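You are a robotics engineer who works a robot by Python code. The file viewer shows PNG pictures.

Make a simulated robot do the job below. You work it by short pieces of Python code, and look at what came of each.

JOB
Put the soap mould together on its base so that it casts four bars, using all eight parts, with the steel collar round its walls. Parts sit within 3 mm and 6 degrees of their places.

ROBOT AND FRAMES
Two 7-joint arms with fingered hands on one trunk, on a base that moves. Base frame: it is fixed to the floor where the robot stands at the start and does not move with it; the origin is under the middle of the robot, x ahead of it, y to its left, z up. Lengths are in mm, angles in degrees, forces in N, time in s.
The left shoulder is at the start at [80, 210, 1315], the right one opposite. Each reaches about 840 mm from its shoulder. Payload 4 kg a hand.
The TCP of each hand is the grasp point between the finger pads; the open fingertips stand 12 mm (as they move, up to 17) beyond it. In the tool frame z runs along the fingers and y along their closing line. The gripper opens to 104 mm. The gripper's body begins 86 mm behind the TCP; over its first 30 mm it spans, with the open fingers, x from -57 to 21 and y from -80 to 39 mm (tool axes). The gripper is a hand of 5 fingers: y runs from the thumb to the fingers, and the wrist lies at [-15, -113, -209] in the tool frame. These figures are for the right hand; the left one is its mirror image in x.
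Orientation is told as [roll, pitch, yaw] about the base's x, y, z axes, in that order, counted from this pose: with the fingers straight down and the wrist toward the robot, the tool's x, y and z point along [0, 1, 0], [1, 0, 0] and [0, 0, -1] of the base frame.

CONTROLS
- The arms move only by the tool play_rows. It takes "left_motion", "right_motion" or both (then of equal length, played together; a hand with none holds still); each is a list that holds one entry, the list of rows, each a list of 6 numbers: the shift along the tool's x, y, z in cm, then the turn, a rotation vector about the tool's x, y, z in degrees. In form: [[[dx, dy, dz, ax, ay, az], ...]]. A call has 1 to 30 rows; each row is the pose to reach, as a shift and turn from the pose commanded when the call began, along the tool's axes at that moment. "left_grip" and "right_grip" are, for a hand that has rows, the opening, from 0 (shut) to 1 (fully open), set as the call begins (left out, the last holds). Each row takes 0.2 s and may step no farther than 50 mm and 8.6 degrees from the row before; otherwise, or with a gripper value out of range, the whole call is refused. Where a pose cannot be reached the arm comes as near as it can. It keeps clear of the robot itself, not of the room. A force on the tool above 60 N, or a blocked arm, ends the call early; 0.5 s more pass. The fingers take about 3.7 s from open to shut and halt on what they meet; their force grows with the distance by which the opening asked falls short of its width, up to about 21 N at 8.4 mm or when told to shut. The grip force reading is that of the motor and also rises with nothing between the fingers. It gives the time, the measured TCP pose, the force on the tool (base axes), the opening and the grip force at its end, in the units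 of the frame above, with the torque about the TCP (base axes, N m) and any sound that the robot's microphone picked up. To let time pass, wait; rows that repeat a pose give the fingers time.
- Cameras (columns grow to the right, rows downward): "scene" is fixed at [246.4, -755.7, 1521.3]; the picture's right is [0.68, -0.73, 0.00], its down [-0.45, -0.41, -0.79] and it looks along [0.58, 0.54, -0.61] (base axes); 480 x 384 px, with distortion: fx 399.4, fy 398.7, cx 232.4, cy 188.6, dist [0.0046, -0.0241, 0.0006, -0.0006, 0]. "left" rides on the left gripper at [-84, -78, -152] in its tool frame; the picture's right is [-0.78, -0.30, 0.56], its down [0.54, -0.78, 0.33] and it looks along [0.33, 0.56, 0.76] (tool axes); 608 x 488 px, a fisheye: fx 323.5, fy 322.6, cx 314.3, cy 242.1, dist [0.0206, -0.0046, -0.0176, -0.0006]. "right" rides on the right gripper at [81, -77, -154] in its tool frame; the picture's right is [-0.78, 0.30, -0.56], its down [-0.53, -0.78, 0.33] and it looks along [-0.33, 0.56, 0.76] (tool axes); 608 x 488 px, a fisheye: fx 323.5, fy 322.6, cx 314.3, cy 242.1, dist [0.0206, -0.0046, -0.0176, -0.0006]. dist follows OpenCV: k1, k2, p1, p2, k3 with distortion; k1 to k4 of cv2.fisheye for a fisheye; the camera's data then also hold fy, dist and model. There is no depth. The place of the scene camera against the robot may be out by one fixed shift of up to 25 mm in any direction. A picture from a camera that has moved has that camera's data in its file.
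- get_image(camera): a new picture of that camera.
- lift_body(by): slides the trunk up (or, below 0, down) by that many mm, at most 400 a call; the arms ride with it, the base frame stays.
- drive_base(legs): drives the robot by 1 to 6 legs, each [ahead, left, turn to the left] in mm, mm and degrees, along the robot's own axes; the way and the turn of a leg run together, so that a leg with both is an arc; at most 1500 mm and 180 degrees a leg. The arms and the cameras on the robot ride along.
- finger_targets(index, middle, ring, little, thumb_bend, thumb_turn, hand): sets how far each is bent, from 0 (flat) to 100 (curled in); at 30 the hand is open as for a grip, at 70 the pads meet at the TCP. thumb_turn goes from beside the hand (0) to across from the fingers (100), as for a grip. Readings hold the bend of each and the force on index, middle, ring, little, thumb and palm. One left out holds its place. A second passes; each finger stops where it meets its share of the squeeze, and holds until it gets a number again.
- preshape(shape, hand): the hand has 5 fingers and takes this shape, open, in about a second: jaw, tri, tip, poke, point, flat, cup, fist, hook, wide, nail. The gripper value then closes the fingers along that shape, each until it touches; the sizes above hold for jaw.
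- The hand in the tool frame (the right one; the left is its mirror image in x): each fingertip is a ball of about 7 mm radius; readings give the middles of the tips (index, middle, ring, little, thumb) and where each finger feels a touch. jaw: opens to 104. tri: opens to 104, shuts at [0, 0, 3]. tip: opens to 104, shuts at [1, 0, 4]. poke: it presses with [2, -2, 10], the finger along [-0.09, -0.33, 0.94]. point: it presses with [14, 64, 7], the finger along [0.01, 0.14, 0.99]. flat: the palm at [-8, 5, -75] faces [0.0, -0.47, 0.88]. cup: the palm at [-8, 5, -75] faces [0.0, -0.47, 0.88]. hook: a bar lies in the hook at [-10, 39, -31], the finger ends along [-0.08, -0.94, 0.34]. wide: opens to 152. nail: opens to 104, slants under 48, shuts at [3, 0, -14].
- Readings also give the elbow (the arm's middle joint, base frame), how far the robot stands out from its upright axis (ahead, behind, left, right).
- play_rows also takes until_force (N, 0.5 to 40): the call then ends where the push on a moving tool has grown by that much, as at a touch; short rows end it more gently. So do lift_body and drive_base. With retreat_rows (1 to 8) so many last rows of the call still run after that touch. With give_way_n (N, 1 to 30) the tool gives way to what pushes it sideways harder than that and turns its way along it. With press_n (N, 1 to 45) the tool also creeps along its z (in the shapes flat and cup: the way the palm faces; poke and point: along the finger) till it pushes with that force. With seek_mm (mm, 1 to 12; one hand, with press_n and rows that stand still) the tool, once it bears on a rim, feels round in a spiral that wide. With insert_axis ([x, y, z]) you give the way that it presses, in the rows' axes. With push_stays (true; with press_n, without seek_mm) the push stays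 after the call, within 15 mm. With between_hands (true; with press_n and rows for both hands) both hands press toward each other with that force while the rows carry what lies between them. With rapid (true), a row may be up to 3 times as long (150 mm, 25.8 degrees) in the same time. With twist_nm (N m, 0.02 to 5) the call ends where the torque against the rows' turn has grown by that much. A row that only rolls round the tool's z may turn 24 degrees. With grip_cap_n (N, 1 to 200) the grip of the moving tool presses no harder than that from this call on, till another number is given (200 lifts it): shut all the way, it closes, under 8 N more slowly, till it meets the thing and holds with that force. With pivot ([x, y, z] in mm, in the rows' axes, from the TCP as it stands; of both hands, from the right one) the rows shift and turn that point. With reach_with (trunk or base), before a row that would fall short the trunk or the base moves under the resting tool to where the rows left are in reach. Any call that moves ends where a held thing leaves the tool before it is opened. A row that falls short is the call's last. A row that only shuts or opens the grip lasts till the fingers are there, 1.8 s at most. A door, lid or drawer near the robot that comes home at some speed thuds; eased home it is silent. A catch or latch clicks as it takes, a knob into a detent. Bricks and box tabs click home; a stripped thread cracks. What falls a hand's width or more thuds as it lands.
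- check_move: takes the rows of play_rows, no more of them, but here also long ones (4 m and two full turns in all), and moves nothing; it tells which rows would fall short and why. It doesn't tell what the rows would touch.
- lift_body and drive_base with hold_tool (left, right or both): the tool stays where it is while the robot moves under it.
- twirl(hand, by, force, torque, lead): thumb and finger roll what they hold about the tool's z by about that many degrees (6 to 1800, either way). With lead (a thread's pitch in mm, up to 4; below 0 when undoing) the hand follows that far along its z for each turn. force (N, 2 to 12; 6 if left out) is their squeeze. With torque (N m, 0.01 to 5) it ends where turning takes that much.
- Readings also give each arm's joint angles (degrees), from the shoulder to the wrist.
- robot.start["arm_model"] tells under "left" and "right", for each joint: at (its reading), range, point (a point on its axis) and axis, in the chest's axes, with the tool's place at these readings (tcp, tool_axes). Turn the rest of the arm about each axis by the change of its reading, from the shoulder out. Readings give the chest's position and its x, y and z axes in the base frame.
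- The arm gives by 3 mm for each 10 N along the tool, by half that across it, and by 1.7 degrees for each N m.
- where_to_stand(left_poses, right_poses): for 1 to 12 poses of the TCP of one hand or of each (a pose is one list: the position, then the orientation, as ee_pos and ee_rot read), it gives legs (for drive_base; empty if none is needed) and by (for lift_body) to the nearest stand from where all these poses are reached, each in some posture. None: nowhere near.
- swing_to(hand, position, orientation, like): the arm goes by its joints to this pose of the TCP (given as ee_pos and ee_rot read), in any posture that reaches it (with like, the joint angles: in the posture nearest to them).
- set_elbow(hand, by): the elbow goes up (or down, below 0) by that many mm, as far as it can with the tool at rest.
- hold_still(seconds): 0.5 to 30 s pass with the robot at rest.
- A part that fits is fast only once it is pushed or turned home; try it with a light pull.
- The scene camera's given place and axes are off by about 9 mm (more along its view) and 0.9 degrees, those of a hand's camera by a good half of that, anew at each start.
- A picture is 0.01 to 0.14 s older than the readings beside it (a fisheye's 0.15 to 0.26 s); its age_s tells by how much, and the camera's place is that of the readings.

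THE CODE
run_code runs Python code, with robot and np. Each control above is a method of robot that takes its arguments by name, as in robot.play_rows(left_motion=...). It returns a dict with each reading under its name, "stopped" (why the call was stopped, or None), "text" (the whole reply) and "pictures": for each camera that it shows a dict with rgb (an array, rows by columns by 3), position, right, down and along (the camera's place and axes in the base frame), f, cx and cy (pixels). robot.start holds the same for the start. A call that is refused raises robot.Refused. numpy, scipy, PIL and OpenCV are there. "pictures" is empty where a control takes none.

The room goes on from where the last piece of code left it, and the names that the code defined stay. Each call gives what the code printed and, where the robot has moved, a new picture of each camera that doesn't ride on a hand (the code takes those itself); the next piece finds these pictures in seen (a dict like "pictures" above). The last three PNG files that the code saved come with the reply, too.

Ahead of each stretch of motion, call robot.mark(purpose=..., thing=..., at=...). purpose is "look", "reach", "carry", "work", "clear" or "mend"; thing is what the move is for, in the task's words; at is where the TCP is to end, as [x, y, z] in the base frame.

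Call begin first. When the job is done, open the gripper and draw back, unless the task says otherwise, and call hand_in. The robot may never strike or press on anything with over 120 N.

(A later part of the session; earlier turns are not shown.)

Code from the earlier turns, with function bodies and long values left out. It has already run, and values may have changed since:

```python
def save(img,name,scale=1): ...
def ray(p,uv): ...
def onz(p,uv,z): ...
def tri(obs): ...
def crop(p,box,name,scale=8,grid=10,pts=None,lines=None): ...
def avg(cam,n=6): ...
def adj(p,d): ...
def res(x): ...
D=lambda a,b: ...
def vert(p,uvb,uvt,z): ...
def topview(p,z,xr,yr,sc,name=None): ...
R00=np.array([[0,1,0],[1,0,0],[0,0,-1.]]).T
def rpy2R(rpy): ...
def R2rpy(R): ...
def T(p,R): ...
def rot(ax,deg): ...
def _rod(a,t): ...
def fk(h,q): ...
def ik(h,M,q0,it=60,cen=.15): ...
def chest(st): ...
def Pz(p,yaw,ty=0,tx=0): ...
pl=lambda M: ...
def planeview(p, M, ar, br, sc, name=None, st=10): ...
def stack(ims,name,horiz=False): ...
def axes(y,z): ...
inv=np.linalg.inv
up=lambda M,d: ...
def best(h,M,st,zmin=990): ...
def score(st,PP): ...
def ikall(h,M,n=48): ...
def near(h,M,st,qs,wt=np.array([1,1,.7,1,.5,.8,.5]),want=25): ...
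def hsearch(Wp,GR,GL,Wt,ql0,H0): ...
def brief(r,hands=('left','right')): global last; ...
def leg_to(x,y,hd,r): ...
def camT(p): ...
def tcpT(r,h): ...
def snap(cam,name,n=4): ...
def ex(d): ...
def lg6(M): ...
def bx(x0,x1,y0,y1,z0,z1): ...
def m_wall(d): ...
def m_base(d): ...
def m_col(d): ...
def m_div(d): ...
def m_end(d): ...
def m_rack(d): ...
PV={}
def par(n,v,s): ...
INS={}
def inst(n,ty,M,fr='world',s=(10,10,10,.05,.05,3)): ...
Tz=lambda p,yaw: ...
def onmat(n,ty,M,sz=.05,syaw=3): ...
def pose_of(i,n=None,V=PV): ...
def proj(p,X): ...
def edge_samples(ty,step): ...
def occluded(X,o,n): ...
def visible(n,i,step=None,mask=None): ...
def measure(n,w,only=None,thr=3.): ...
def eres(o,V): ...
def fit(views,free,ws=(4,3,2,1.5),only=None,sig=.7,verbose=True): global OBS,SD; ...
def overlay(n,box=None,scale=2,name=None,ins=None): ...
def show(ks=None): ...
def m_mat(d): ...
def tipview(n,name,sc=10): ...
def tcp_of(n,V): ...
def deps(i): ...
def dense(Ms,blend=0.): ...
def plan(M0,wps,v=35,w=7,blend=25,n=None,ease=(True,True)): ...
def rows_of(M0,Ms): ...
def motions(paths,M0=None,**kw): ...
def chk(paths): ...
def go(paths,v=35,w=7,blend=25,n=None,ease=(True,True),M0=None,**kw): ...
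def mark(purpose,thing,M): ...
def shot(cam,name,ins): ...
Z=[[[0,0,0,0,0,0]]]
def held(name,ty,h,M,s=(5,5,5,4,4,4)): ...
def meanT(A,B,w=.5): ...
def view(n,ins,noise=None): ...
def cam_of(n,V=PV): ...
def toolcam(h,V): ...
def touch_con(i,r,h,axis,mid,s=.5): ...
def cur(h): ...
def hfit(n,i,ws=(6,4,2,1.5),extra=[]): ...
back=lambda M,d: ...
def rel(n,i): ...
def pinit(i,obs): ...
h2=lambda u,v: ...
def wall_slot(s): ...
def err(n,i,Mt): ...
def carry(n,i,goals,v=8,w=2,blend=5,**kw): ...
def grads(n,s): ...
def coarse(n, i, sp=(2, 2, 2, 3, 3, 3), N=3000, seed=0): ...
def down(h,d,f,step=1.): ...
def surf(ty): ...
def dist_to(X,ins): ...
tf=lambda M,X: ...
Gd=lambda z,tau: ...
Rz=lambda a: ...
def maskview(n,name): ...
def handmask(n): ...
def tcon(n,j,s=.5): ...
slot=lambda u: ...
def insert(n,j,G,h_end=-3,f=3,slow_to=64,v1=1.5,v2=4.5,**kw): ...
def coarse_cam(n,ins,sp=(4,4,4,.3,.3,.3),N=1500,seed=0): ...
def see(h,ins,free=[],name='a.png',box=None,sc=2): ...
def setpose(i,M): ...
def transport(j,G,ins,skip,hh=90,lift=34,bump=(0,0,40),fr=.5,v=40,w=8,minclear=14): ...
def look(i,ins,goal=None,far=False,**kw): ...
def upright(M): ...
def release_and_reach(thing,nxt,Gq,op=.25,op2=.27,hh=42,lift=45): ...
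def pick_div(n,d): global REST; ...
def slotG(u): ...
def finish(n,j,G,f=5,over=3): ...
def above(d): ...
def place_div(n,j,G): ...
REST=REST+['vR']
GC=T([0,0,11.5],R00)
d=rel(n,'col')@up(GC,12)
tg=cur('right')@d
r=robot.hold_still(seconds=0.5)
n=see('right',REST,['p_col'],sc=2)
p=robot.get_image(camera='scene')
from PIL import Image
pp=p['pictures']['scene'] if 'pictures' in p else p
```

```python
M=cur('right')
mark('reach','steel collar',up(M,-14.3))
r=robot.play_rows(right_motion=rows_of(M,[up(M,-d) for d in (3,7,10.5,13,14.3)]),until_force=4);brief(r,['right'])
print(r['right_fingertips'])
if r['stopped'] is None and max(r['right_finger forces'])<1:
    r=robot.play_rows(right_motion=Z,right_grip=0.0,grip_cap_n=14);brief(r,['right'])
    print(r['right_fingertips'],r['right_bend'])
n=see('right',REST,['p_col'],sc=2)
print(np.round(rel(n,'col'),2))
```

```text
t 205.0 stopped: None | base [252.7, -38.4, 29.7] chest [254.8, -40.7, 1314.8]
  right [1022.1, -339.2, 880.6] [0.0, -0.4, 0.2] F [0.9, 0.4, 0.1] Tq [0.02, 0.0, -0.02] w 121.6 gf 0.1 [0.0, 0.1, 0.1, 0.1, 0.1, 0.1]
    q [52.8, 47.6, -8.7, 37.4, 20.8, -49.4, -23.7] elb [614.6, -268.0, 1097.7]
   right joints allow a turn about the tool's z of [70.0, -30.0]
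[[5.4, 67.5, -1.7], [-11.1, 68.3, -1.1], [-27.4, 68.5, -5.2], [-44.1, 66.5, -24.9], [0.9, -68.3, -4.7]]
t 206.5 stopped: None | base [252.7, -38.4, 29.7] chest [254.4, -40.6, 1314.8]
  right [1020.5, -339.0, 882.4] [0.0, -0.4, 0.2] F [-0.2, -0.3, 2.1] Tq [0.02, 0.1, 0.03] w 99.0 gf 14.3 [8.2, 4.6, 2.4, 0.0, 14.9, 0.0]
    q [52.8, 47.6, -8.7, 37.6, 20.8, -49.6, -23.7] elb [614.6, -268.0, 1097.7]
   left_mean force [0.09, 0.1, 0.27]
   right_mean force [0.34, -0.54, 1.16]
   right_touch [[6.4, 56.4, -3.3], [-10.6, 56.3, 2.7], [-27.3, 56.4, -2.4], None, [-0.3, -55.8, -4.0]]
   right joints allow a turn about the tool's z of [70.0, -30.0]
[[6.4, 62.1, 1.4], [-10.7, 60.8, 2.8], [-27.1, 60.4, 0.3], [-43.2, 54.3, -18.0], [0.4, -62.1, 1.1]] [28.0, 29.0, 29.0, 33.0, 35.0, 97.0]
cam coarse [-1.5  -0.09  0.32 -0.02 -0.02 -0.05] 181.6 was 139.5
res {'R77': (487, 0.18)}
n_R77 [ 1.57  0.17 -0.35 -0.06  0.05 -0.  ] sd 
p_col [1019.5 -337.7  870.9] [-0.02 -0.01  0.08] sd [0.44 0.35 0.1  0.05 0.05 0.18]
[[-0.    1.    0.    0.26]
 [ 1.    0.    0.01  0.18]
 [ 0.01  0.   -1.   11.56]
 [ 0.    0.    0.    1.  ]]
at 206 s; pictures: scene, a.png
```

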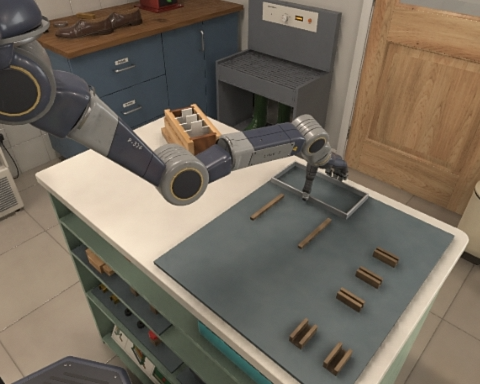

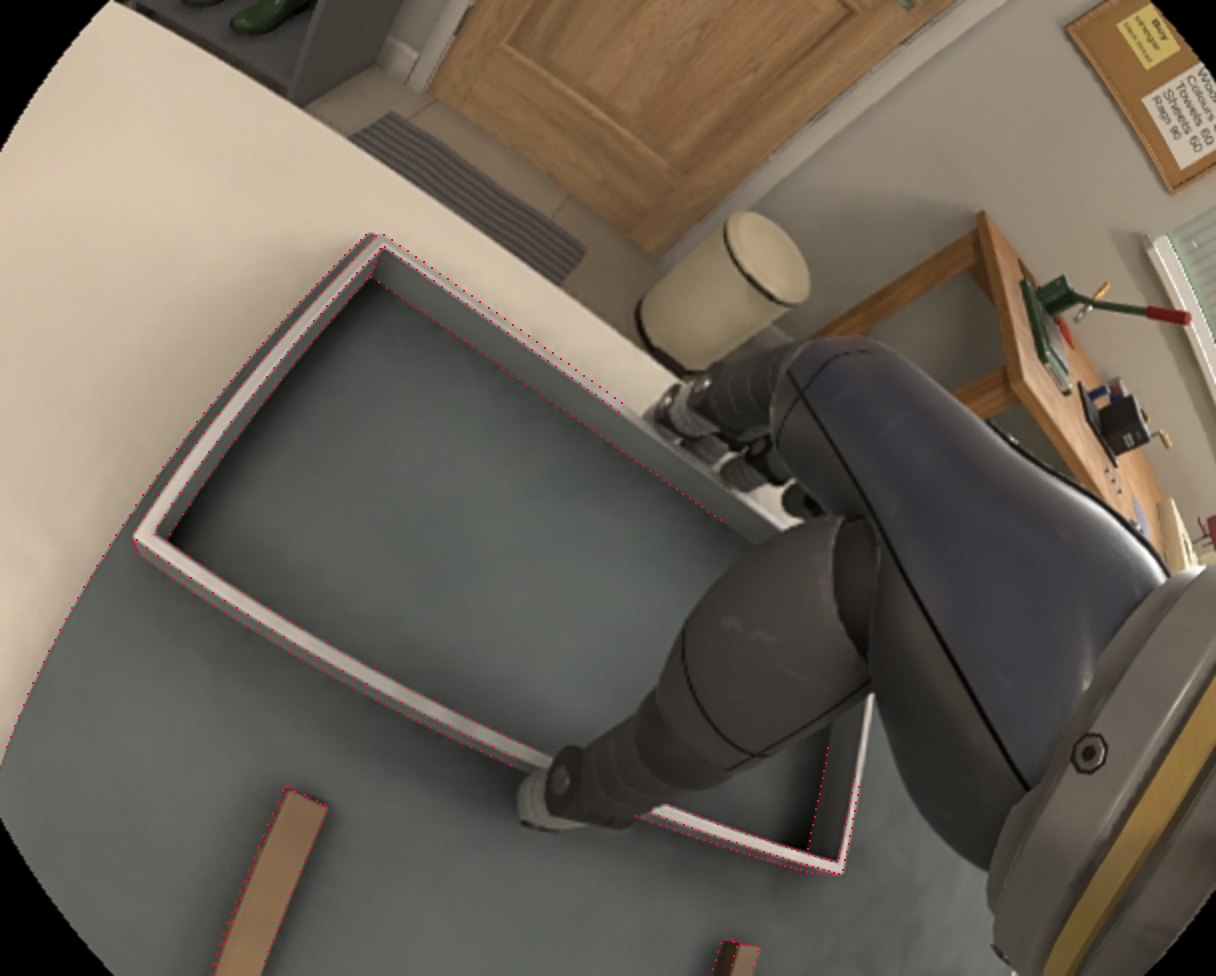

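```python
GCr=rel(n,'col')
REST=[i for i in REST if i!='col']
held('colh','col','right',GCr)
GOAL=up(pose_of('base'),44)
mark('carry','steel collar',GOAL@inv(GCr))
M=cur('right')
r=robot.play_rows(right_motion=rows_of(M,[up(M,d) for d in (2,6,12,19,25,28)]));brief(r,['right'])
r=robot.hold_still(seconds=0.5);brief(r,['right'])
n,j=look('colh',REST,None,far=True,box=(0,0,608,488),sc=2)
print(np.round(pose_of(j),3))
```

```text
t 208.0 stopped: None | base [252.7, -38.4, 29.7] chest [254.8, -40.8, 1315.0]
  right [1021.2, -338.0, 908.2] [0.0, -0.4, 0.1] F [0.2, -0.3, -3.1] Tq [-0.01, 0.01, 0.02] w 100.0 gf 13.9 [9.8, 5.1, 3.1, 0.1, 18.1, 0.0]
    q [53.1, 47.6, -8.8, 42.8, 19.5, -54.6, -21.6] elb [616.9, -268.5, 1100.5]
   right_touch [[5.8, 56.2, -0.9], [-11.4, 57.3, 2.6], [-26.9, 57.0, -1.6], None, [0.3, -55.2, -1.4]]
   right joints allow a turn about the tool's z of [80.0, -30.0]
t 208.5 stopped: None | base [252.7, -38.4, 29.7] chest [254.8, -40.9, 1315.0]
  right [1021.3, -338.1, 908.2] [0.0, -0.4, 0.2] F [-0.1, 0.2, -3.2] Tq [-0.02, 0.03, 0.0] w 100.0 gf 14.0 [9.4, 4.6, 2.7, 0.0, 16.6, 0.0]
    q [53.1, 47.7, -8.8, 42.8, 19.6, -54.6, -21.6] elb [614.8, -269.3, 1097.7]
   left_mean force [0.2, -0.12, 0.28]
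   right_mean force [0.36, -0.08, -2.98]
   right_touch [[5.5, 55.4, -1.7], [-11.5, 56.1, 3.6], [-27.0, 56.0, -2.2], None, [-0.1, -56.2, -2.2]]
coarse [-0.08  0.09  1.26 -1.01 -1.05 -0.05] 243.7 was 199.0
cam coarse [-0.83 -0.18  1.66 -0.28 -0.64 -0.24] 27.6 was 16.2
res {'R78': (482, 0.19)}
R78 colh_78 n [ 0.93  0.03 -0.3   0.    0.    0.03] slip [ 0.03 -0.23 -0.97 -0.96 -0.82 -0.05] sd [0.07 0.08 0.11 0.11 0.14 0.04]
[[6.3, 61.1, 1.3], [-10.7, 60.7, 2.9], [-27.5, 60.5, -1.2], [-43.2, 54.3, -18.0], [-0.2, -61.7, 1.1]]
[[-0.003  1.     0.018  0.029]
 [ 1.     0.003 -0.006  0.196]
 [-0.006  0.018 -1.    12.53 ]
 [ 0.     0.     0.     1.   ]]
at 209 s; pictures: scene, b.png
```

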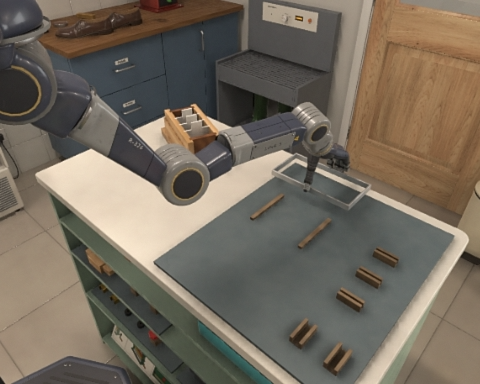

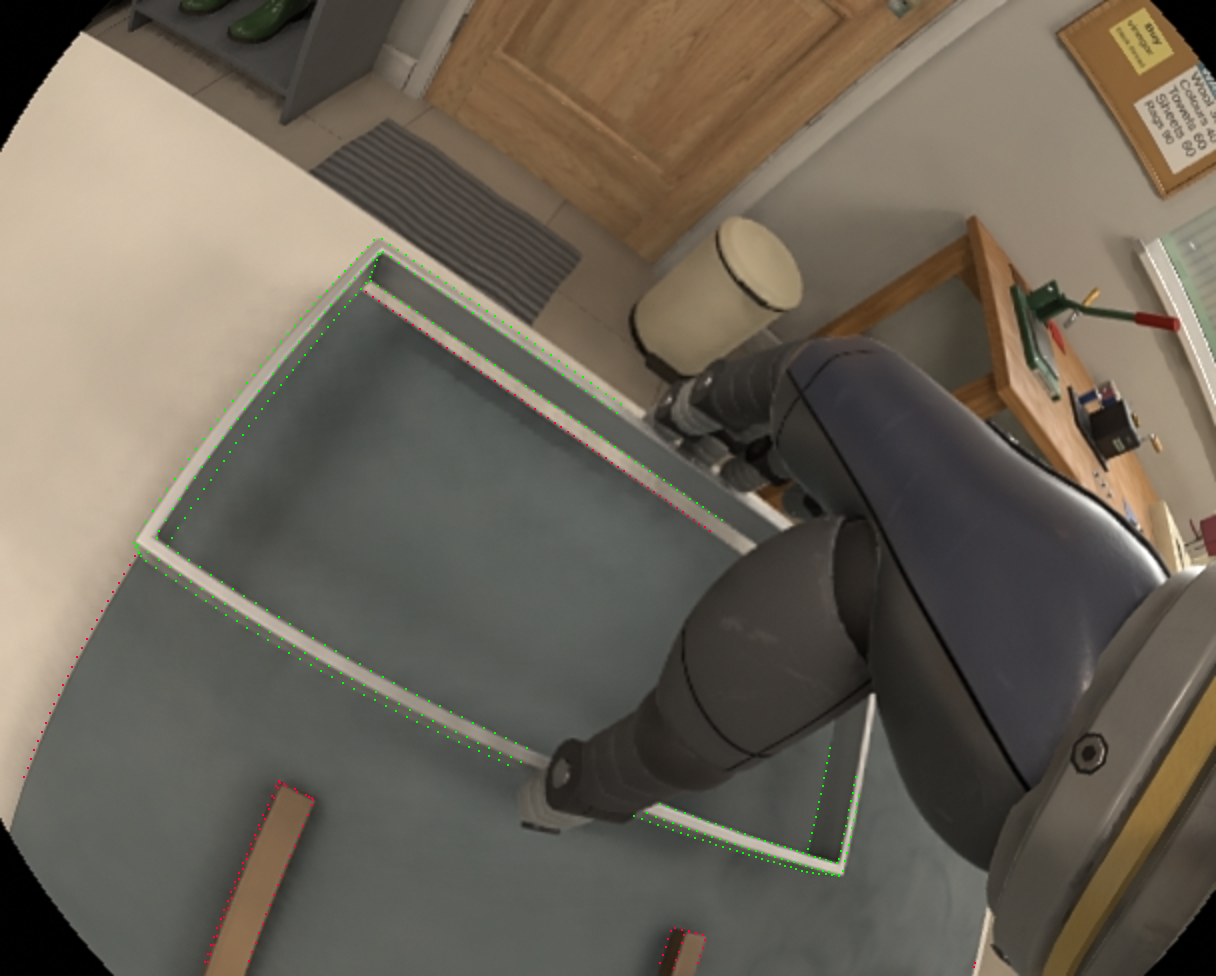

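```python
Gi=inv(pose_of(j));M=cur('right')
b=up(GOAL,76)@Gi;c=up(GOAL,44)@Gi
a=meanT(M,b,0.12);a[2,3]=M[2,3]+70
mid=meanT(M,b,0.4);mid[2,3]=b[2,3]+2
pl_=plan(M,[a,mid,b,c],v=32,w=6,blend=18)
dd=[round(dist_to(tf(x@inv(Gi),surf('col')),[i for i in REST if i not in ['mat']])) for x in pl_];print(dd,len(pl_))
print(np.round([x[:3,3] for x in pl_]))
m=dict(right_motion=rows_of(M,pl_));print(robot.check_move(**m)['text'])
```

```text
[41, 55, 77, 95, 77, 56, 48, 51, 38, 28, 28, 28, 28, 30, 40, 31, 18] 17
[[1020. -331.  919.]
 [1018. -317.  939.]
 [1014. -299.  964.]
 [1010. -276.  983.]
 [1005. -247.  994.]
 [1000. -219. 1004.]
 [ 994. -190. 1015.]
 [ 989. -160. 1020.]
 [ 983. -130. 1020.]
 [ 978. -100. 1019.]
 [ 972.  -69. 1019.]
 [ 966.  -39. 1019.]
 [ 961.   -9. 1018.]
 [ 955.   22. 1018.]
 [ 950.   52. 1017.]
 [ 947.   64.  998.]
 [ 947.   64.  986.]]
every row is in reach
right fingertips at the last pose, as now bent (base frame): [[1006.0, 45.0, 985.0], [999.0, 29.0, 983.0], [993.0, 14.0, 986.0], [980.0, 2.0, 1003.0], [890.0, 87.0, 986.0]]
at 209 s; pictures: scene
```

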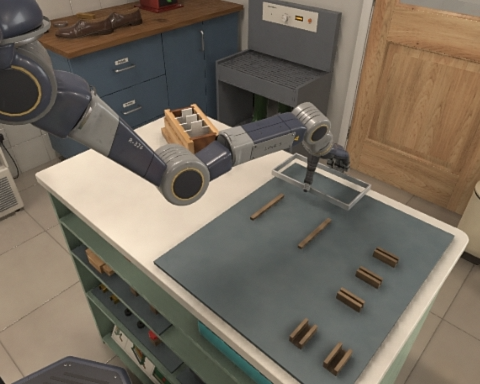

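```python
pl_=plan(M,[a,mid,b,c],v=27,w=5,blend=18)
dd=[round(dist_to(tf(x@inv(Gi),surf('col')),[i for i in REST if i not in ['mat']])) for x in pl_];print(dd,len(pl_))
assert min(dd)>=17
r=robot.play_rows(right_motion=rows_of(M,pl_));brief(r,['right'])
r=robot.hold_still(seconds=0.5);brief(r,['right'])
n,j=look(j,REST,GOAL,far=True,box=(0,0,608,488),sc=2)
print(np.round(pose_of(j),3))
```

```text
[40, 51, 69, 87, 95, 73, 56, 48, 50, 50, 32, 28, 28, 28, 28, 28, 33, 40, 29, 18] 20
t 213.2 stopped: None | base [252.7, -38.4, 29.7] chest [256.7, -38.2, 1314.9]
  right [946.8, 64.3, 985.9] [1.1, 0.3, -23.0] F [-0.8, 0.0, -4.2] Tq [-0.03, -0.01, 0.0] w 98.9 gf 13.6 [8.5, 4.5, 4.3, 0.1, 17.0, 0.0]
    q [6.8, 48.5, -21.3, 58.7, -16.1, -86.6, 62.0] elb [622.7, -105.9, 1102.4]
   right_touch [[6.3, 56.0, -2.0], [-10.6, 56.1, 2.6], [-28.1, 56.2, -1.0], None, [-0.6, -56.2, -1.7]]
   right joints allow a turn about the tool's z of [50.0, -130.0]
t 213.7 stopped: None | base [252.7, -38.4, 29.7] chest [256.8, -38.3, 1314.9]
  right [947.2, 64.3, 985.9] [1.0, 0.5, -22.9] F [0.1, 0.7, -3.8] Tq [-0.03, 0.01, -0.01] w 98.9 gf 13.9 [8.4, 4.6, 4.3, 0.0, 16.9, 0.1]
    q [6.8, 48.6, -21.3, 58.6, -16.0, -86.6, 61.8] elb [623.2, -109.3, 1103.5]
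   left_mean force [-0.04, 0.16, 0.42]
   right_mean force [0.18, -0.27, -3.52]
   right_touch [[6.1, 55.7, -1.8], [-11.1, 55.9, 3.0], [-29.1, 55.3, -1.5], None, [0.6, -54.7, -2.1]]
coarse [ 0.43  0.28  0.71  0.09 -0.24  0.17] 249.3 was 242.8
cam coarse [ 0.6  -0.88 -1.24 -0.16 -0.04  0.13] 238.5 was 223.8
res {'R79': (1137, 0.2)}
R79 colh_79 n [-0.79  0.67  1.38 -0.11  0.01 -0.07] slip [ 0.05  0.25 -0.28 -0.13  0.27 -0.16] sd [0.06 0.07 0.1  0.11 0.13 0.04]
part in goal frame [-0.9  -1.45 41.94 -0.21  0.26 -0.15]
[[6.1, 62.0, 1.0], [-10.7, 60.7, 2.9], [-28.3, 61.2, 0.8], [-43.2, 54.3, -18.0], [-0.2, -61.4, 0.7]]
[[-0.006  1.     0.021  0.276]
 [ 1.     0.006 -0.001  0.245]
 [-0.001  0.021 -1.    12.815]
 [ 0.     0.     0.     1.   ]]
at 214 s; pictures: scene, b.png
```

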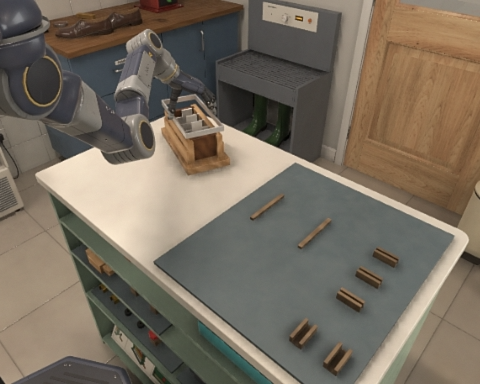

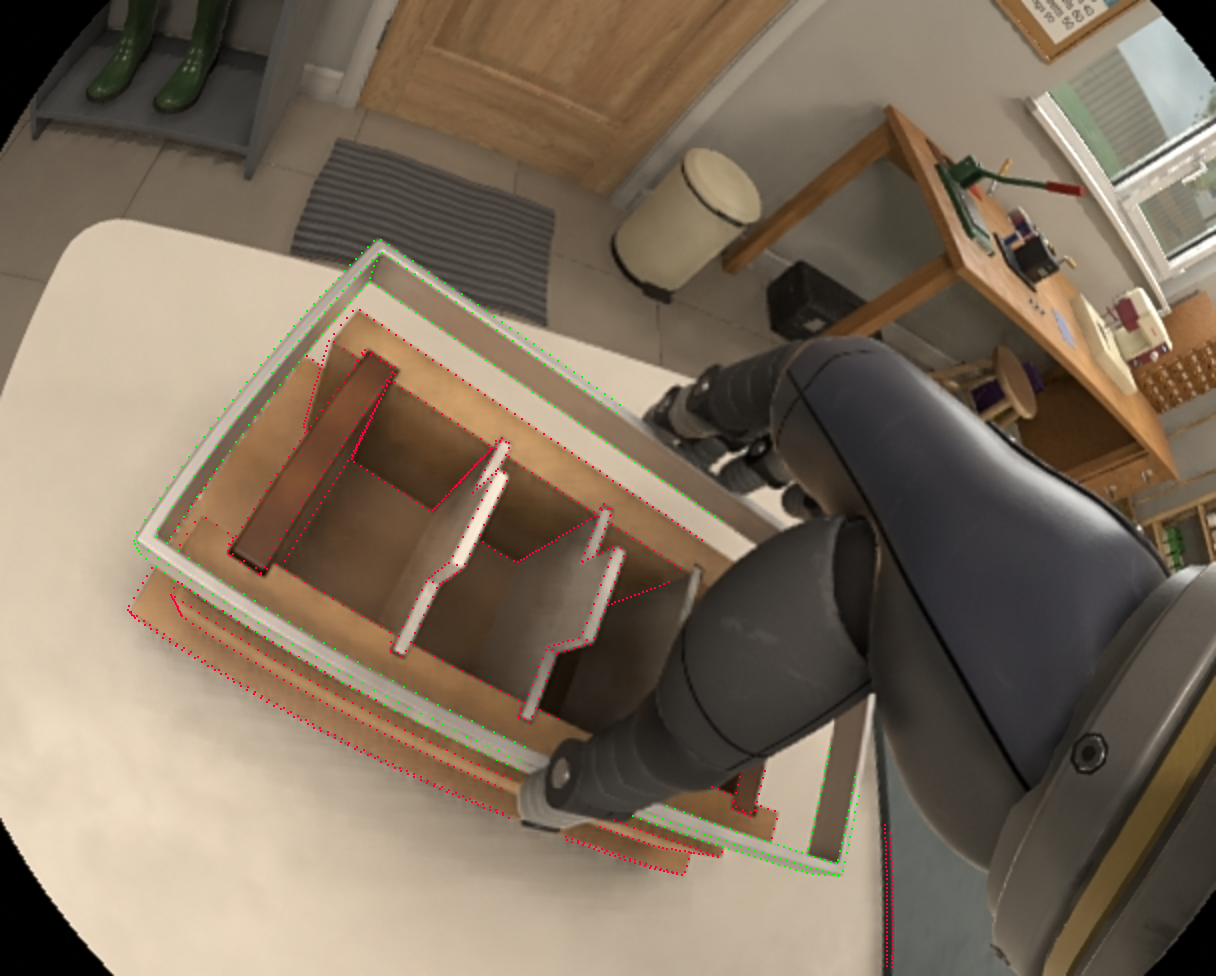

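```python
B=pose_of('base')
for w_ in ['wf','wn','eR','eL','vL','vM','vR']:
    X=inv(B)@pose_of(w_);print(w_,X[:3,3].round(2),lg6(X)[3:].round(2),'top',(X@[0,0,69.6,1])[:3].round(2))
    P=tf(X,surf(INS[w_]['ty']));Pt=P[(P[:,2]>60)&(P[:,2]<71)];print('    bbox top part',Pt.min(0).round(2),Pt.max(0).round(2))
P=surf('col');print(P.min(0),P.max(0))
overlay(n,(50,100,260,330),5,name='a.png')
overlay(n,(300,340,460,460),6,name='b.png')
```

```text
wf [35.    0.15 -0.  ] [ 69.36 -69.45 -69.28] top [-34.6    0.25  -0.18]
    bbox top part [  34.67 -109.3    61.53] [ 50.76 109.57  69.63]
wn [-35.09   0.02   0.  ] [69.34 69.3  69.21] top [34.51 -0.03 -0.08]
    bbox top part [ -50.86 -109.39   61.53] [-34.93 109.47  69.62]
eR [  0.14 -91.36  -0.  ] [ 0.2  -0.2  89.57] top [  0.14 -91.67  69.6 ]
    bbox top part [-38.78 -97.53  62.2 ] [ 39.06 -85.77  69.72]
eL [-0.13 92.    0.01] [ 0.16 -0.16 89.93] top [-0.13 91.75 69.61]
    bbox top part [-39.01  86.13  62.22] [38.75 97.4  69.73]
vL [-0.18 42.71 -0.74] [ 0.26 -0.26 89.91] top [-0.19 42.31 68.86]
    bbox top part [-39.35  40.34  62.74] [38.97 44.3  70.39]
vM [-0.34 -0.03 -1.14] [ 0.1  -0.12 89.99] top [-0.36 -0.2  68.46]
    bbox top part [-39.51  -2.11  62.34] [38.8   1.73 69.98]
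vR [  0.   -42.82  -0.6 ] [ 0.  0. 90.] top [  0.   -42.82  69.  ]
    bbox top part [-39.16 -44.72  62.89] [ 39.16 -40.91  70.51]
[ -55.42601306 -114.27993974    0.        ] [ 55.42601306 114.27993974  14.89621008]
at 214 s; pictures: a.png, b.png
```

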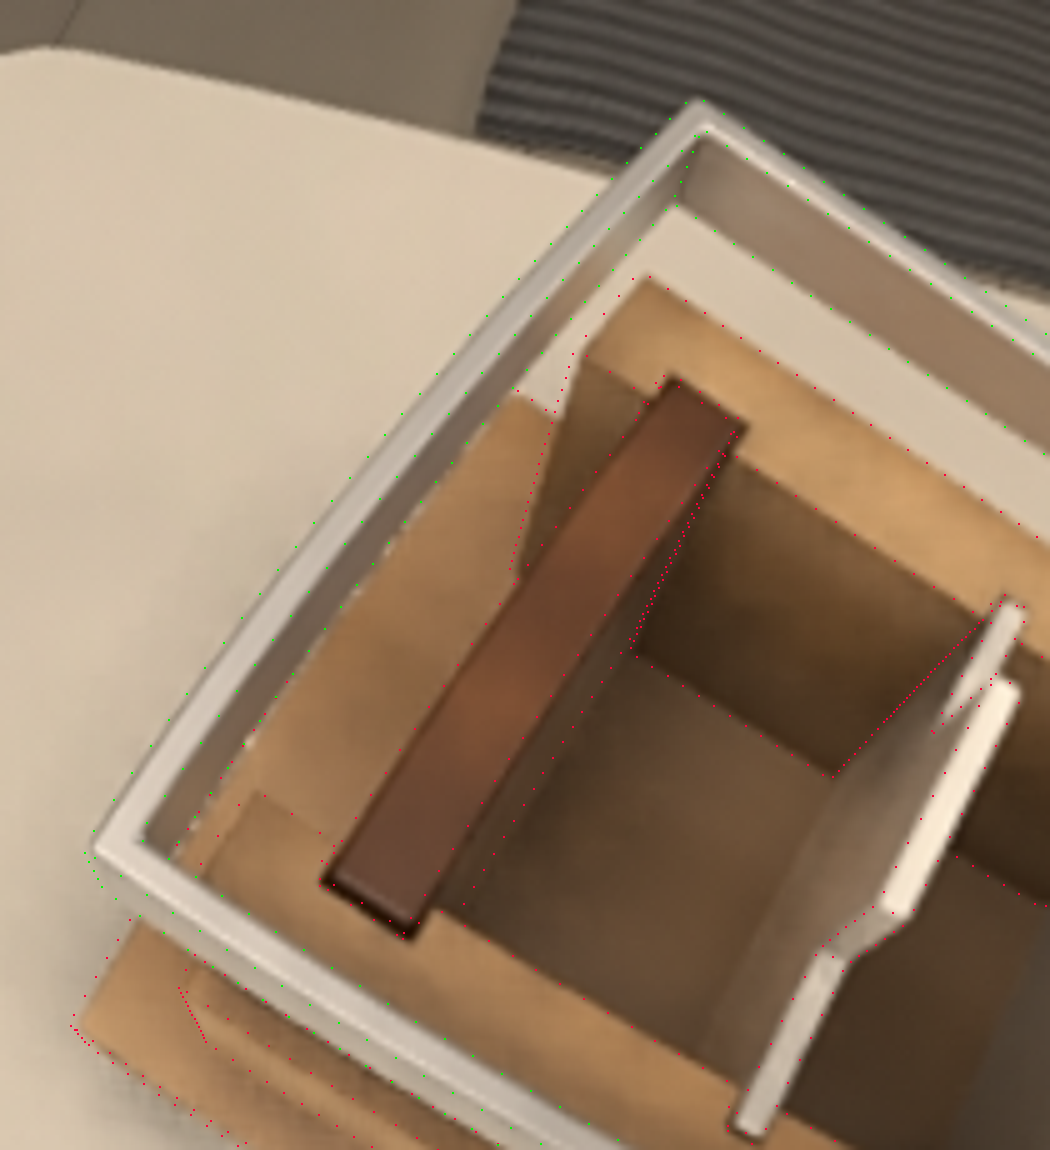

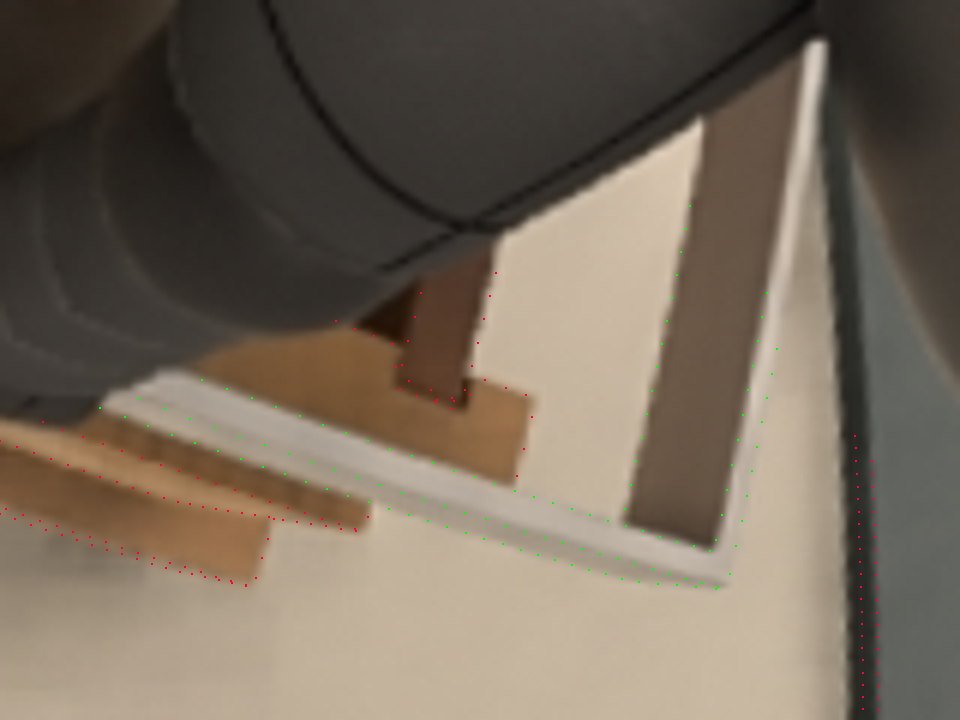

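```python
r=carry(n,j,[up(GOAL,28.5)],v=5,w=1)
r=robot.hold_still(seconds=0.5);brief(r,['right'])
n,j=look(j,REST,GOAL,box=(0,100,480,470),sc=3)
```

```text
rows 5 [ 0.12  0.09  1.35 -0.25  0.21 -0.15]
t 215.5 stopped: None | base [252.7, -38.4, 29.7] chest [256.8, -38.3, 1314.9]
  right [948.8, 64.6, 972.6] [1.0, 0.5, -22.9] F [-0.3, -0.4, -3.2] Tq [0.01, 0.01, -0.01] w 99.5 gf 14.3 [9.2, 4.4, 4.0, 0.1, 17.2, 0.0]
    q [6.7, 48.0, -21.3, 57.0, -16.3, -84.6, 62.5] elb [621.6, -104.5, 1099.1]
   right_touch [[6.9, 56.2, -1.6], [-11.0, 56.0, 3.3], [-26.3, 56.4, -1.4], None, [0.9, -55.8, -1.6]]
   right joints allow a turn about the tool's z of [50.0, -130.0]
t 216.0 stopped: None | base [252.7, -38.4, 29.7] chest [256.8, -38.3, 1314.9]
  right [948.8, 64.7, 972.6] [1.0, 0.5, -22.9] F [-0.6, 0.1, -2.7] Tq [0.02, 0.0, 0.0] w 99.5 gf 14.2 [9.2, 4.3, 4.0, 0.0, 17.3, 0.1]
    q [6.7, 48.0, -21.3, 57.0, -16.3, -84.6, 62.5] elb [621.6, -104.5, 1099.1]
   left_mean force [0.05, -0.26, -0.09]
   right_mean force [-0.47, -0.07, -3.49]
   right_touch [[6.3, 56.1, -2.2], [-10.9, 55.8, 2.1], [-27.5, 55.6, -1.4], None, [-0.2, -56.8, -2.0]]
coarse [ 0.12 -0.17  0.33 -0.14  0.33 -0.16] 250.2 was 239.5
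cam coarse [ 0.37 -0.23  0.64 -0.1  -0.13  0.07] 231.9 was 218.4
res {'R80': (1090, 0.21)}
R80 colh_80 n [-1.27  0.96  0.97 -0.05  0.08 -0.09] slip [-0.39  0.13  0.07  0.34 -0.06  0.14] sd [0.06 0.07 0.11 0.1  0.13 0.04]
part in goal frame [ 0.34 -1.02 29.73  0.21  0.22  0.06]
[[5.6, 61.3, 2.6], [-10.7, 60.7, 2.9], [-27.0, 59.5, -0.1], [-43.2, 54.3, -18.0], [0.2, -61.9, 1.4]]
at 216 s; pictures: scene, b.png
```

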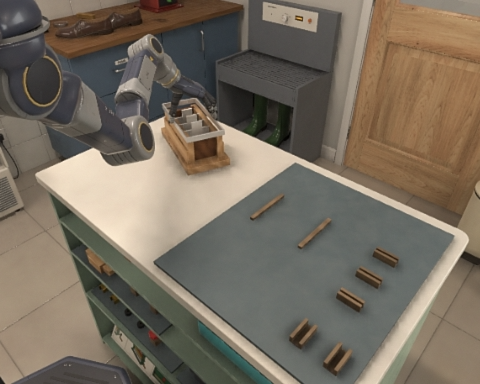

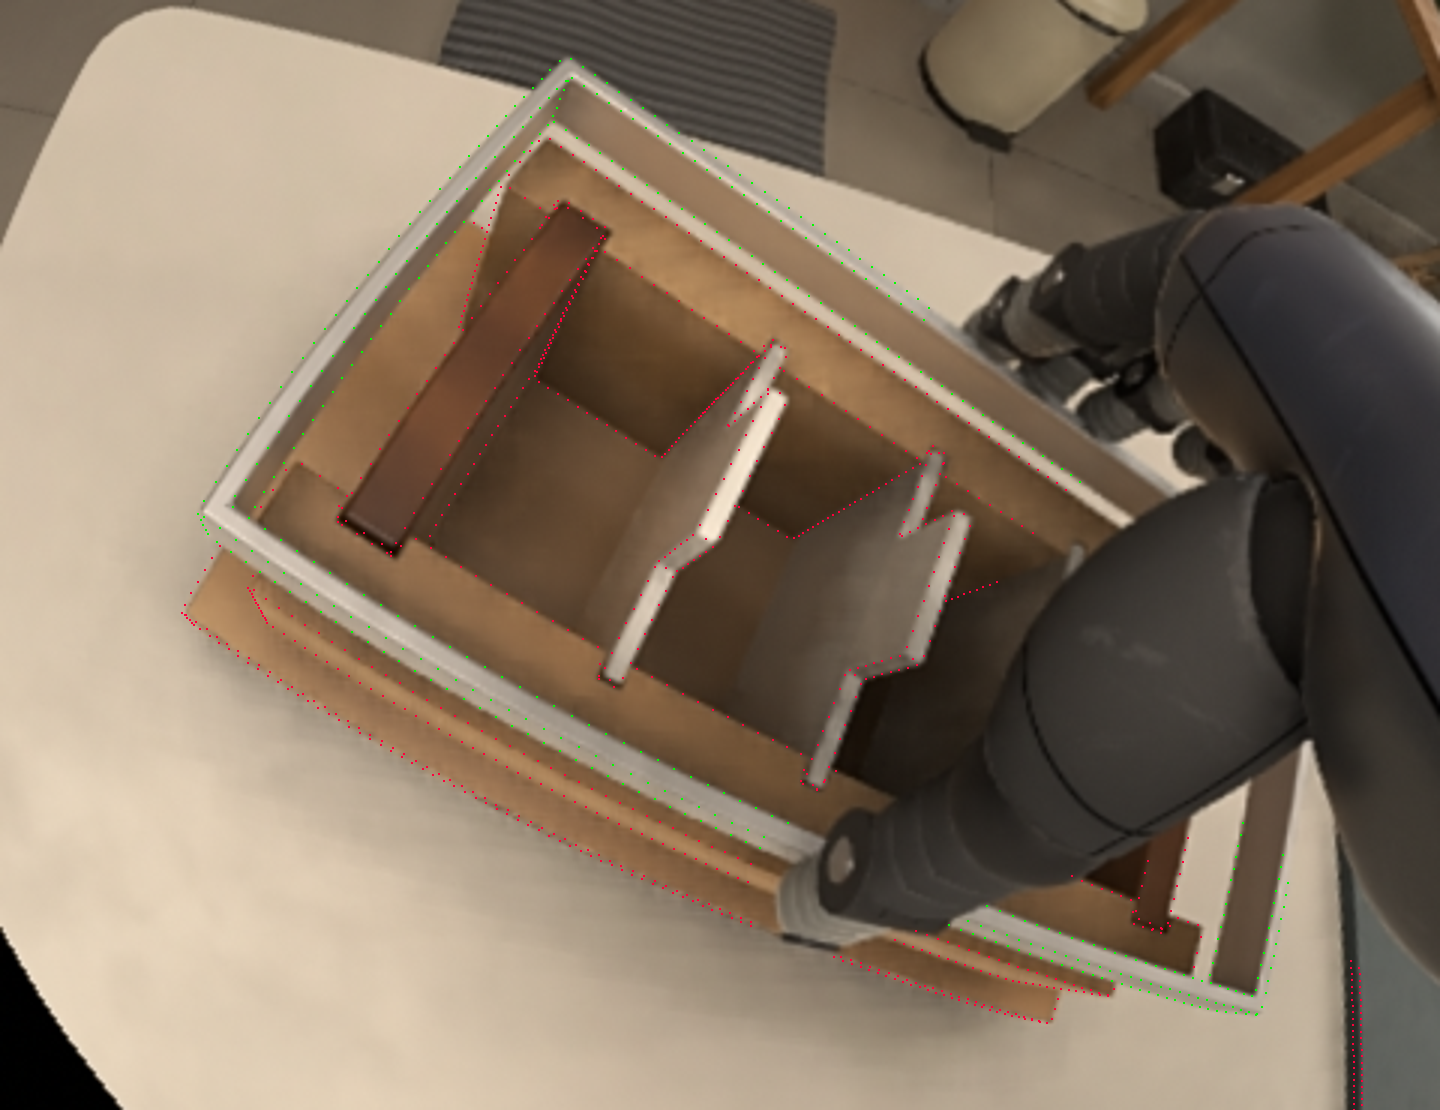

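```python
G2=GOAL@T([0.1,-0.2,0],np.eye(3))
M0=tcp_of(n,PV);Gi=inv(pose_of(j))
hs=[29.2,28,26.7,25.4,24,22.3,20.5]
r=robot.play_rows(right_motion=rows_of(M0,[up(G2,x)@Gi for x in hs]),until_force=3);brief(r,['right'])
r=robot.hold_still(seconds=0.5);brief(r,['right'])
n,j=look(j,REST,GOAL,box=(0,100,480,470),sc=3)
```

```text
t 217.8 stopped: None | base [252.7, -38.4, 29.7] chest [256.9, -38.4, 1314.9]
  right [949.0, 65.6, 963.7] [1.0, 0.5, -23.0] F [1.2, -0.4, -2.0] Tq [-0.02, -0.01, -0.05] w 99.5 gf 14.5 [9.2, 4.4, 3.9, 0.0, 17.0, 0.0]
    q [6.4, 47.6, -21.3, 56.0, -16.5, -83.5, 63.3] elb [622.3, -105.9, 1100.4]
   right_touch [[5.9, 55.9, -1.7], [-11.5, 55.9, 3.2], [-26.3, 55.8, -1.1], None, [0.1, -55.8, -1.8]]
   right joints allow a turn about the tool's z of [40.0, -120.0]
t 218.3 stopped: None | base [252.7, -38.4, 29.7] chest [256.9, -38.5, 1314.9]
  right [949.0, 65.6, 963.6] [1.0, 0.5, -23.0] F [-0.2, -0.8, -3.8] Tq [-0.02, -0.01, -0.08] w 99.5 gf 13.7 [9.3, 4.5, 3.9, 0.1, 16.9, 0.1]
    q [6.4, 47.6, -21.3, 56.0, -16.5, -83.5, 63.3] elb [622.3, -105.9, 1100.4]
   left_mean force [-0.1, 0.33, 0.15]
   right_mean force [0.6, -0.2, -3.15]
   right_touch [[6.6, 55.7, -1.6], [-10.5, 55.9, 2.9], [-26.6, 56.1, -1.4], None, [-0.3, -56.0, -1.7]]
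coarse [-0.03  0.28  0.6  -0.14  0.05  0.01] 205.4 was 202.7
cam coarse [-0.73  0.5   1.16 -0.31 -0.05  0.13] 204.3 was 186.4
res {'R81': (1051, 0.25)}
R81 colh_81 n [-0.68  0.29 -0.05 -0.2   0.1  -0.09] slip [-0.03 -0.05  0.03  0.06  0.19 -0.05] sd [0.08 0.08 0.11 0.14 0.2  0.04]
part in goal frame [-0.66  0.32 22.1   0.24  0.24 -0.14]
[[5.6, 61.3, 2.6], [-10.7, 60.7, 2.9], [-27.0, 59.5, -0.1], [-43.2, 54.3, -18.0], [0.2, -61.9, 1.4]]
at 218 s; pictures: scene, b.png
```

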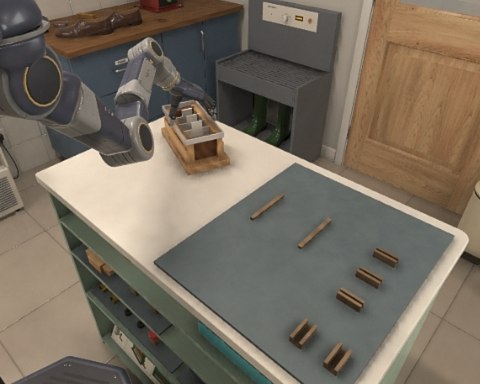

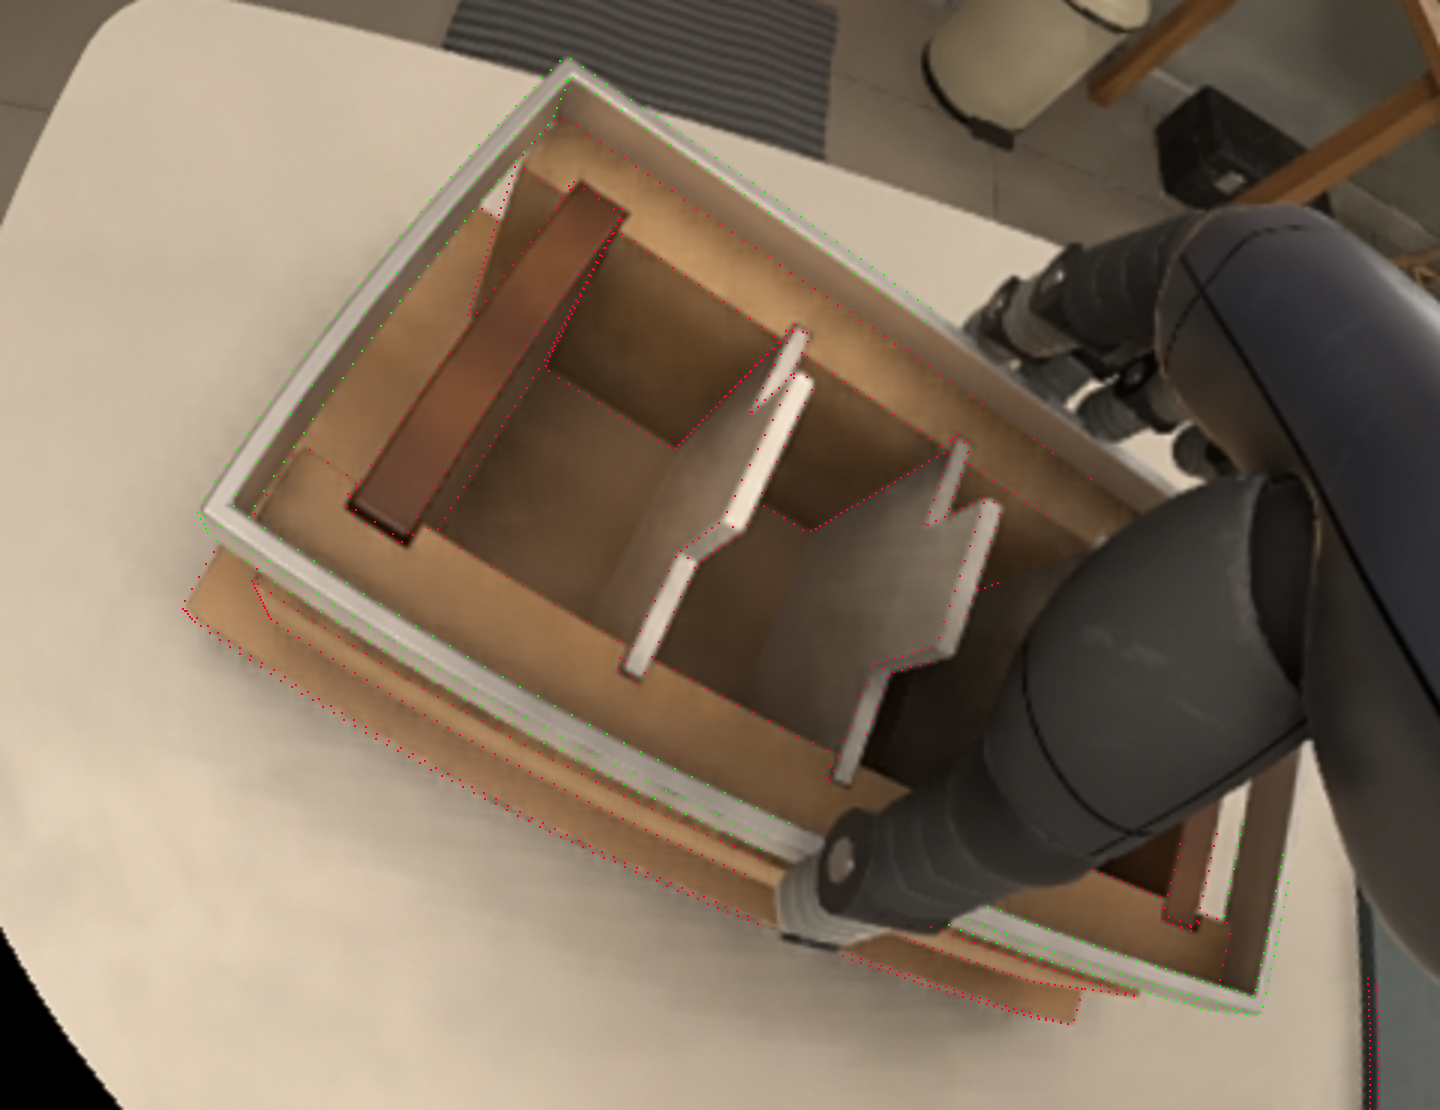

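```python
r=finish(n,j,GOAL,f=5,over=2.5)
r=robot.hold_still(seconds=0.5);brief(r,['right'])
n,j=look(j,REST,GOAL,box=(0,100,480,470),sc=3,co=False)
```

```text
t 220.6 stopped: stopped in row 9 (right hand): the force on the tool changed by as much as was asked; the commanded pose now lies on the row's line, as far along as the tool got | base [252.8, -38.4, 29.7] chest [256.6, -38.3, 1314.8]
  right [949.0, 65.8, 944.4] [0.9, -0.1, -22.9] F [0.7, 0.6, -1.6] Tq [-0.06, -0.1, 0.04] w 99.6 gf 13.6 [8.4, 4.6, 4.3, 0.0, 16.5, 0.1]
    q [6.2, 46.4, -21.5, 53.7, -17.4, -80.4, 64.9] elb [615.1, -107.1, 1094.8]
   right_touch [[6.2, 57.1, -2.2], [-10.2, 55.8, 2.5], [-27.3, 54.9, -0.7], None, [0.4, -55.8, -1.9]]
   right joints allow a turn about the tool's z of [40.0, -120.0]
   stopped in row 9 (right hand) the force on the tool changed by as much as was asked; the commanded pose now lies on the row's line, as far along as the tool got
t 221.2 stopped: None | base [252.8, -38.4, 29.7] chest [256.7, -38.3, 1314.9]
  right [948.8, 65.1, 943.5] [1.0, -0.1, -22.9] F [1.6, -0.1, -1.2] Tq [-0.07, -0.07, 0.01] w 99.6 gf 14.2 [9.0, 4.7, 4.4, 0.1, 16.5, 0.1]
    q [6.2, 46.3, -21.5, 54.0, -17.5, -80.4, 64.9] elb [615.1, -107.1, 1095.3]
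   left_mean force [0.27, -0.31, 0.0]
   right_mean force [0.79, 0.3, -1.15]
   right_touch [[6.0, 55.4, -1.9], [-10.4, 56.0, 2.4], [-26.7, 56.3, -1.3], None, [-0.1, -56.1, -2.5]]
cam coarse [-0.03 -0.46 -0.31 -0.21 -0.04  0.02] 222.1 was 214.2
res {'R82': (930, 0.26)}
R82 colh_82 n [-0.72  0.82  0.42 -0.06  0.15 -0.08] slip [ 0.16  0.95 -1.33 -1.66 -0.61 -0.05] sd [0.12 0.33 0.7  0.47 0.23 0.07]
part in goal frame [ 0.06  1.    0.02 -1.35 -0.7  -0.13]
[[5.6, 61.3, 2.6], [-10.5, 61.6, 3.0], [-27.0, 59.5, -0.1], [-43.2, 54.3, -18.0], [0.2, -61.9, 1.4]]
at 221 s; pictures: scene, b.png
```

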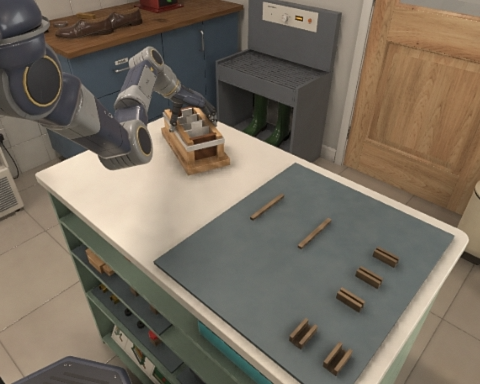

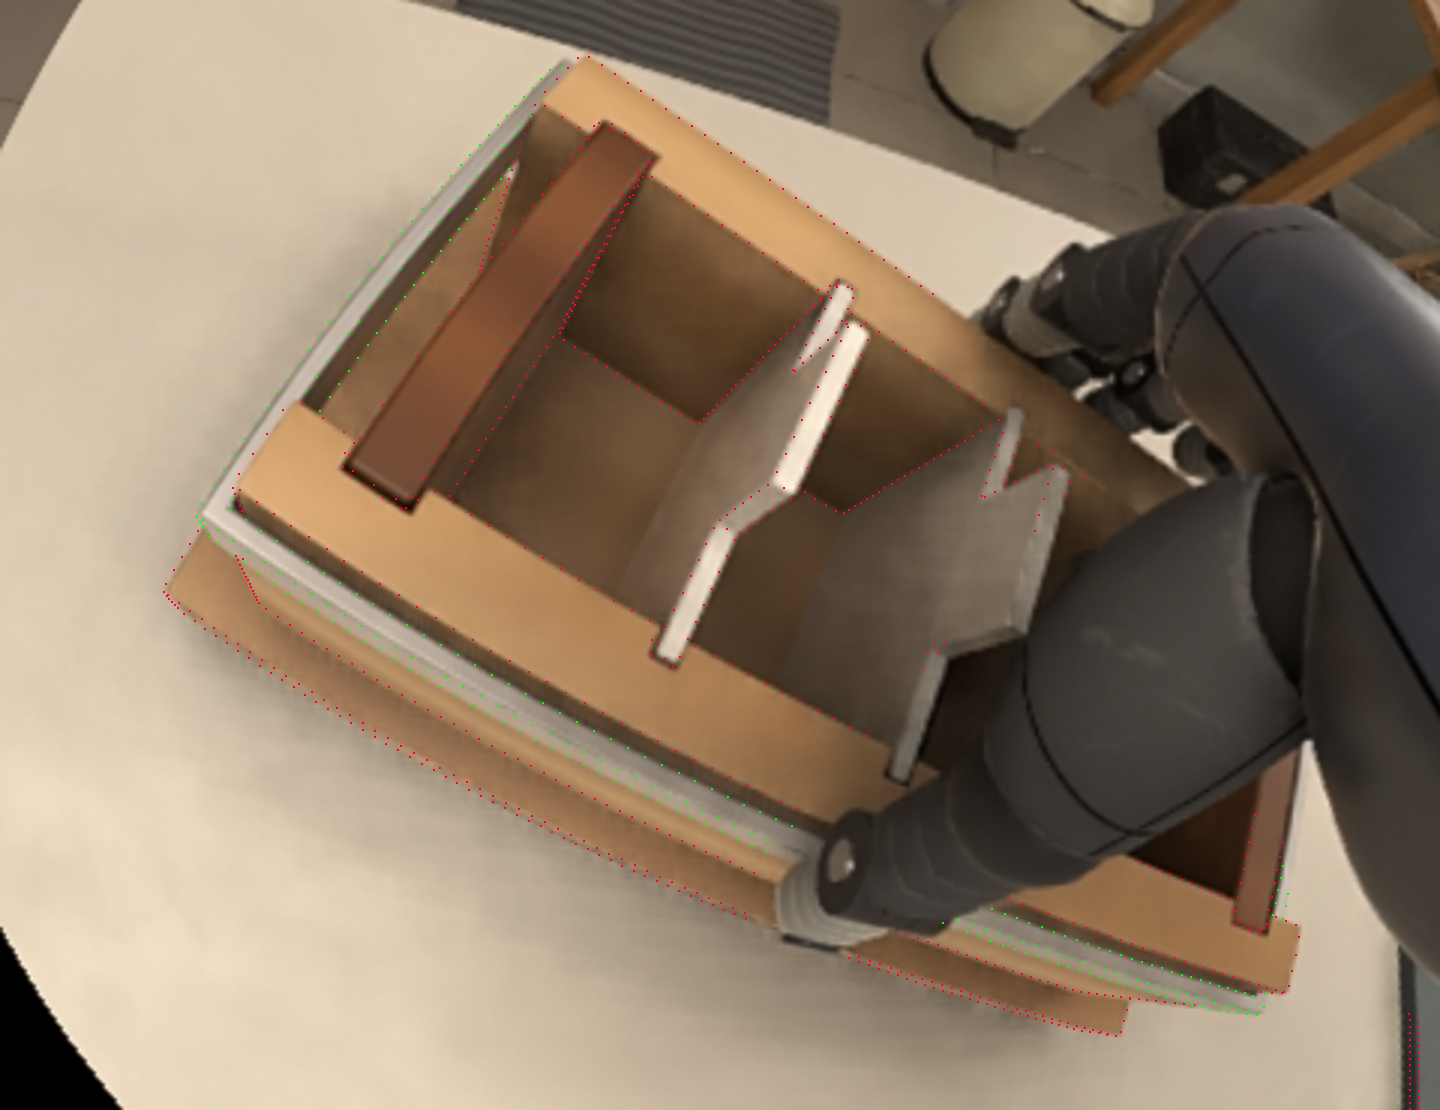

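```python
M=cur('right');Mu=up(M,75)
mark('clear','steel collar',Mu)
r=robot.play_rows(right_motion=Z,right_grip=0.85);brief(r,['right']);print(r['right_fingertips'])
assert max(r['right_finger forces'])<0.6
r=robot.play_rows(right_motion=rows_of(M,[up(M,d) for d in (5,16,34,54,69,75)]));brief(r,['right'])
inst('colF','col',GOAL,'base',(3,3,3,2,2,2))
REST=REST+['colF']
import time;time.sleep(0.5)
n=see('right',REST,['p_colF'],box=(0,100,480,470),sc=3)
print(lg6(inv(GOAL)@pose_of('colF')).round(2))
```

```text
t 222.7 stopped: None | base [252.7, -38.4, 29.7] chest [256.2, -38.4, 1314.9]
  right [948.2, 65.0, 943.1] [1.0, 0.2, -22.9] F [0.0, 0.4, 1.0] Tq [0.01, -0.01, 0.02] w 128.8 gf 0.0 [0.1, 0.0, 0.0, 0.0, 0.0, 0.0]
    q [6.2, 46.3, -21.5, 53.8, -17.3, -80.3, 64.9] elb [615.1, -107.1, 1095.3]
   left_mean force [-0.1, -0.14, -0.09]
   right_mean force [0.73, -0.19, -0.19]
   right joints allow a turn about the tool's z of [40.0, -120.0]
[[6.1, 71.7, -4.8], [-11.2, 71.0, -3.0], [-27.2, 72.4, -8.2], [-43.2, 67.5, -27.5], [0.4, -73.1, -4.7]]
t 224.2 stopped: None | base [252.7, -38.4, 29.7] chest [256.3, -38.4, 1314.9]
  right [949.7, 63.8, 1018.9] [1.0, 0.2, -22.9] F [0.4, 0.2, 0.1] Tq [-0.01, -0.01, -0.02] w 128.7 gf 0.0 [0.0, 0.0, 0.0, 0.1, 0.0, 0.0]
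    q [6.3, 51.2, -19.9, 60.4, -16.2, -90.4, 59.4] elb [631.1, -99.0, 1113.9]
   right joints allow a turn about the tool's z of [50.0, -130.0]
cam coarse [ 1.05 -0.16 -1.72  0.03 -0.25  0.03] 278.6 was 264.2
res {'R83': (752, 0.17)}
n_R83 [-1.07 -0.08  1.59 -0.1   0.23  0.01] sd 
p_colF [1845.  -248.1 1814.6] [  0.02   0.02 -46.05] sd [3. 3. 3. 2. 2. 2.]
[947.71  63.98 885.36   0.02   0.01 -23.03]
at 224 s; pictures: scene, a.png
```

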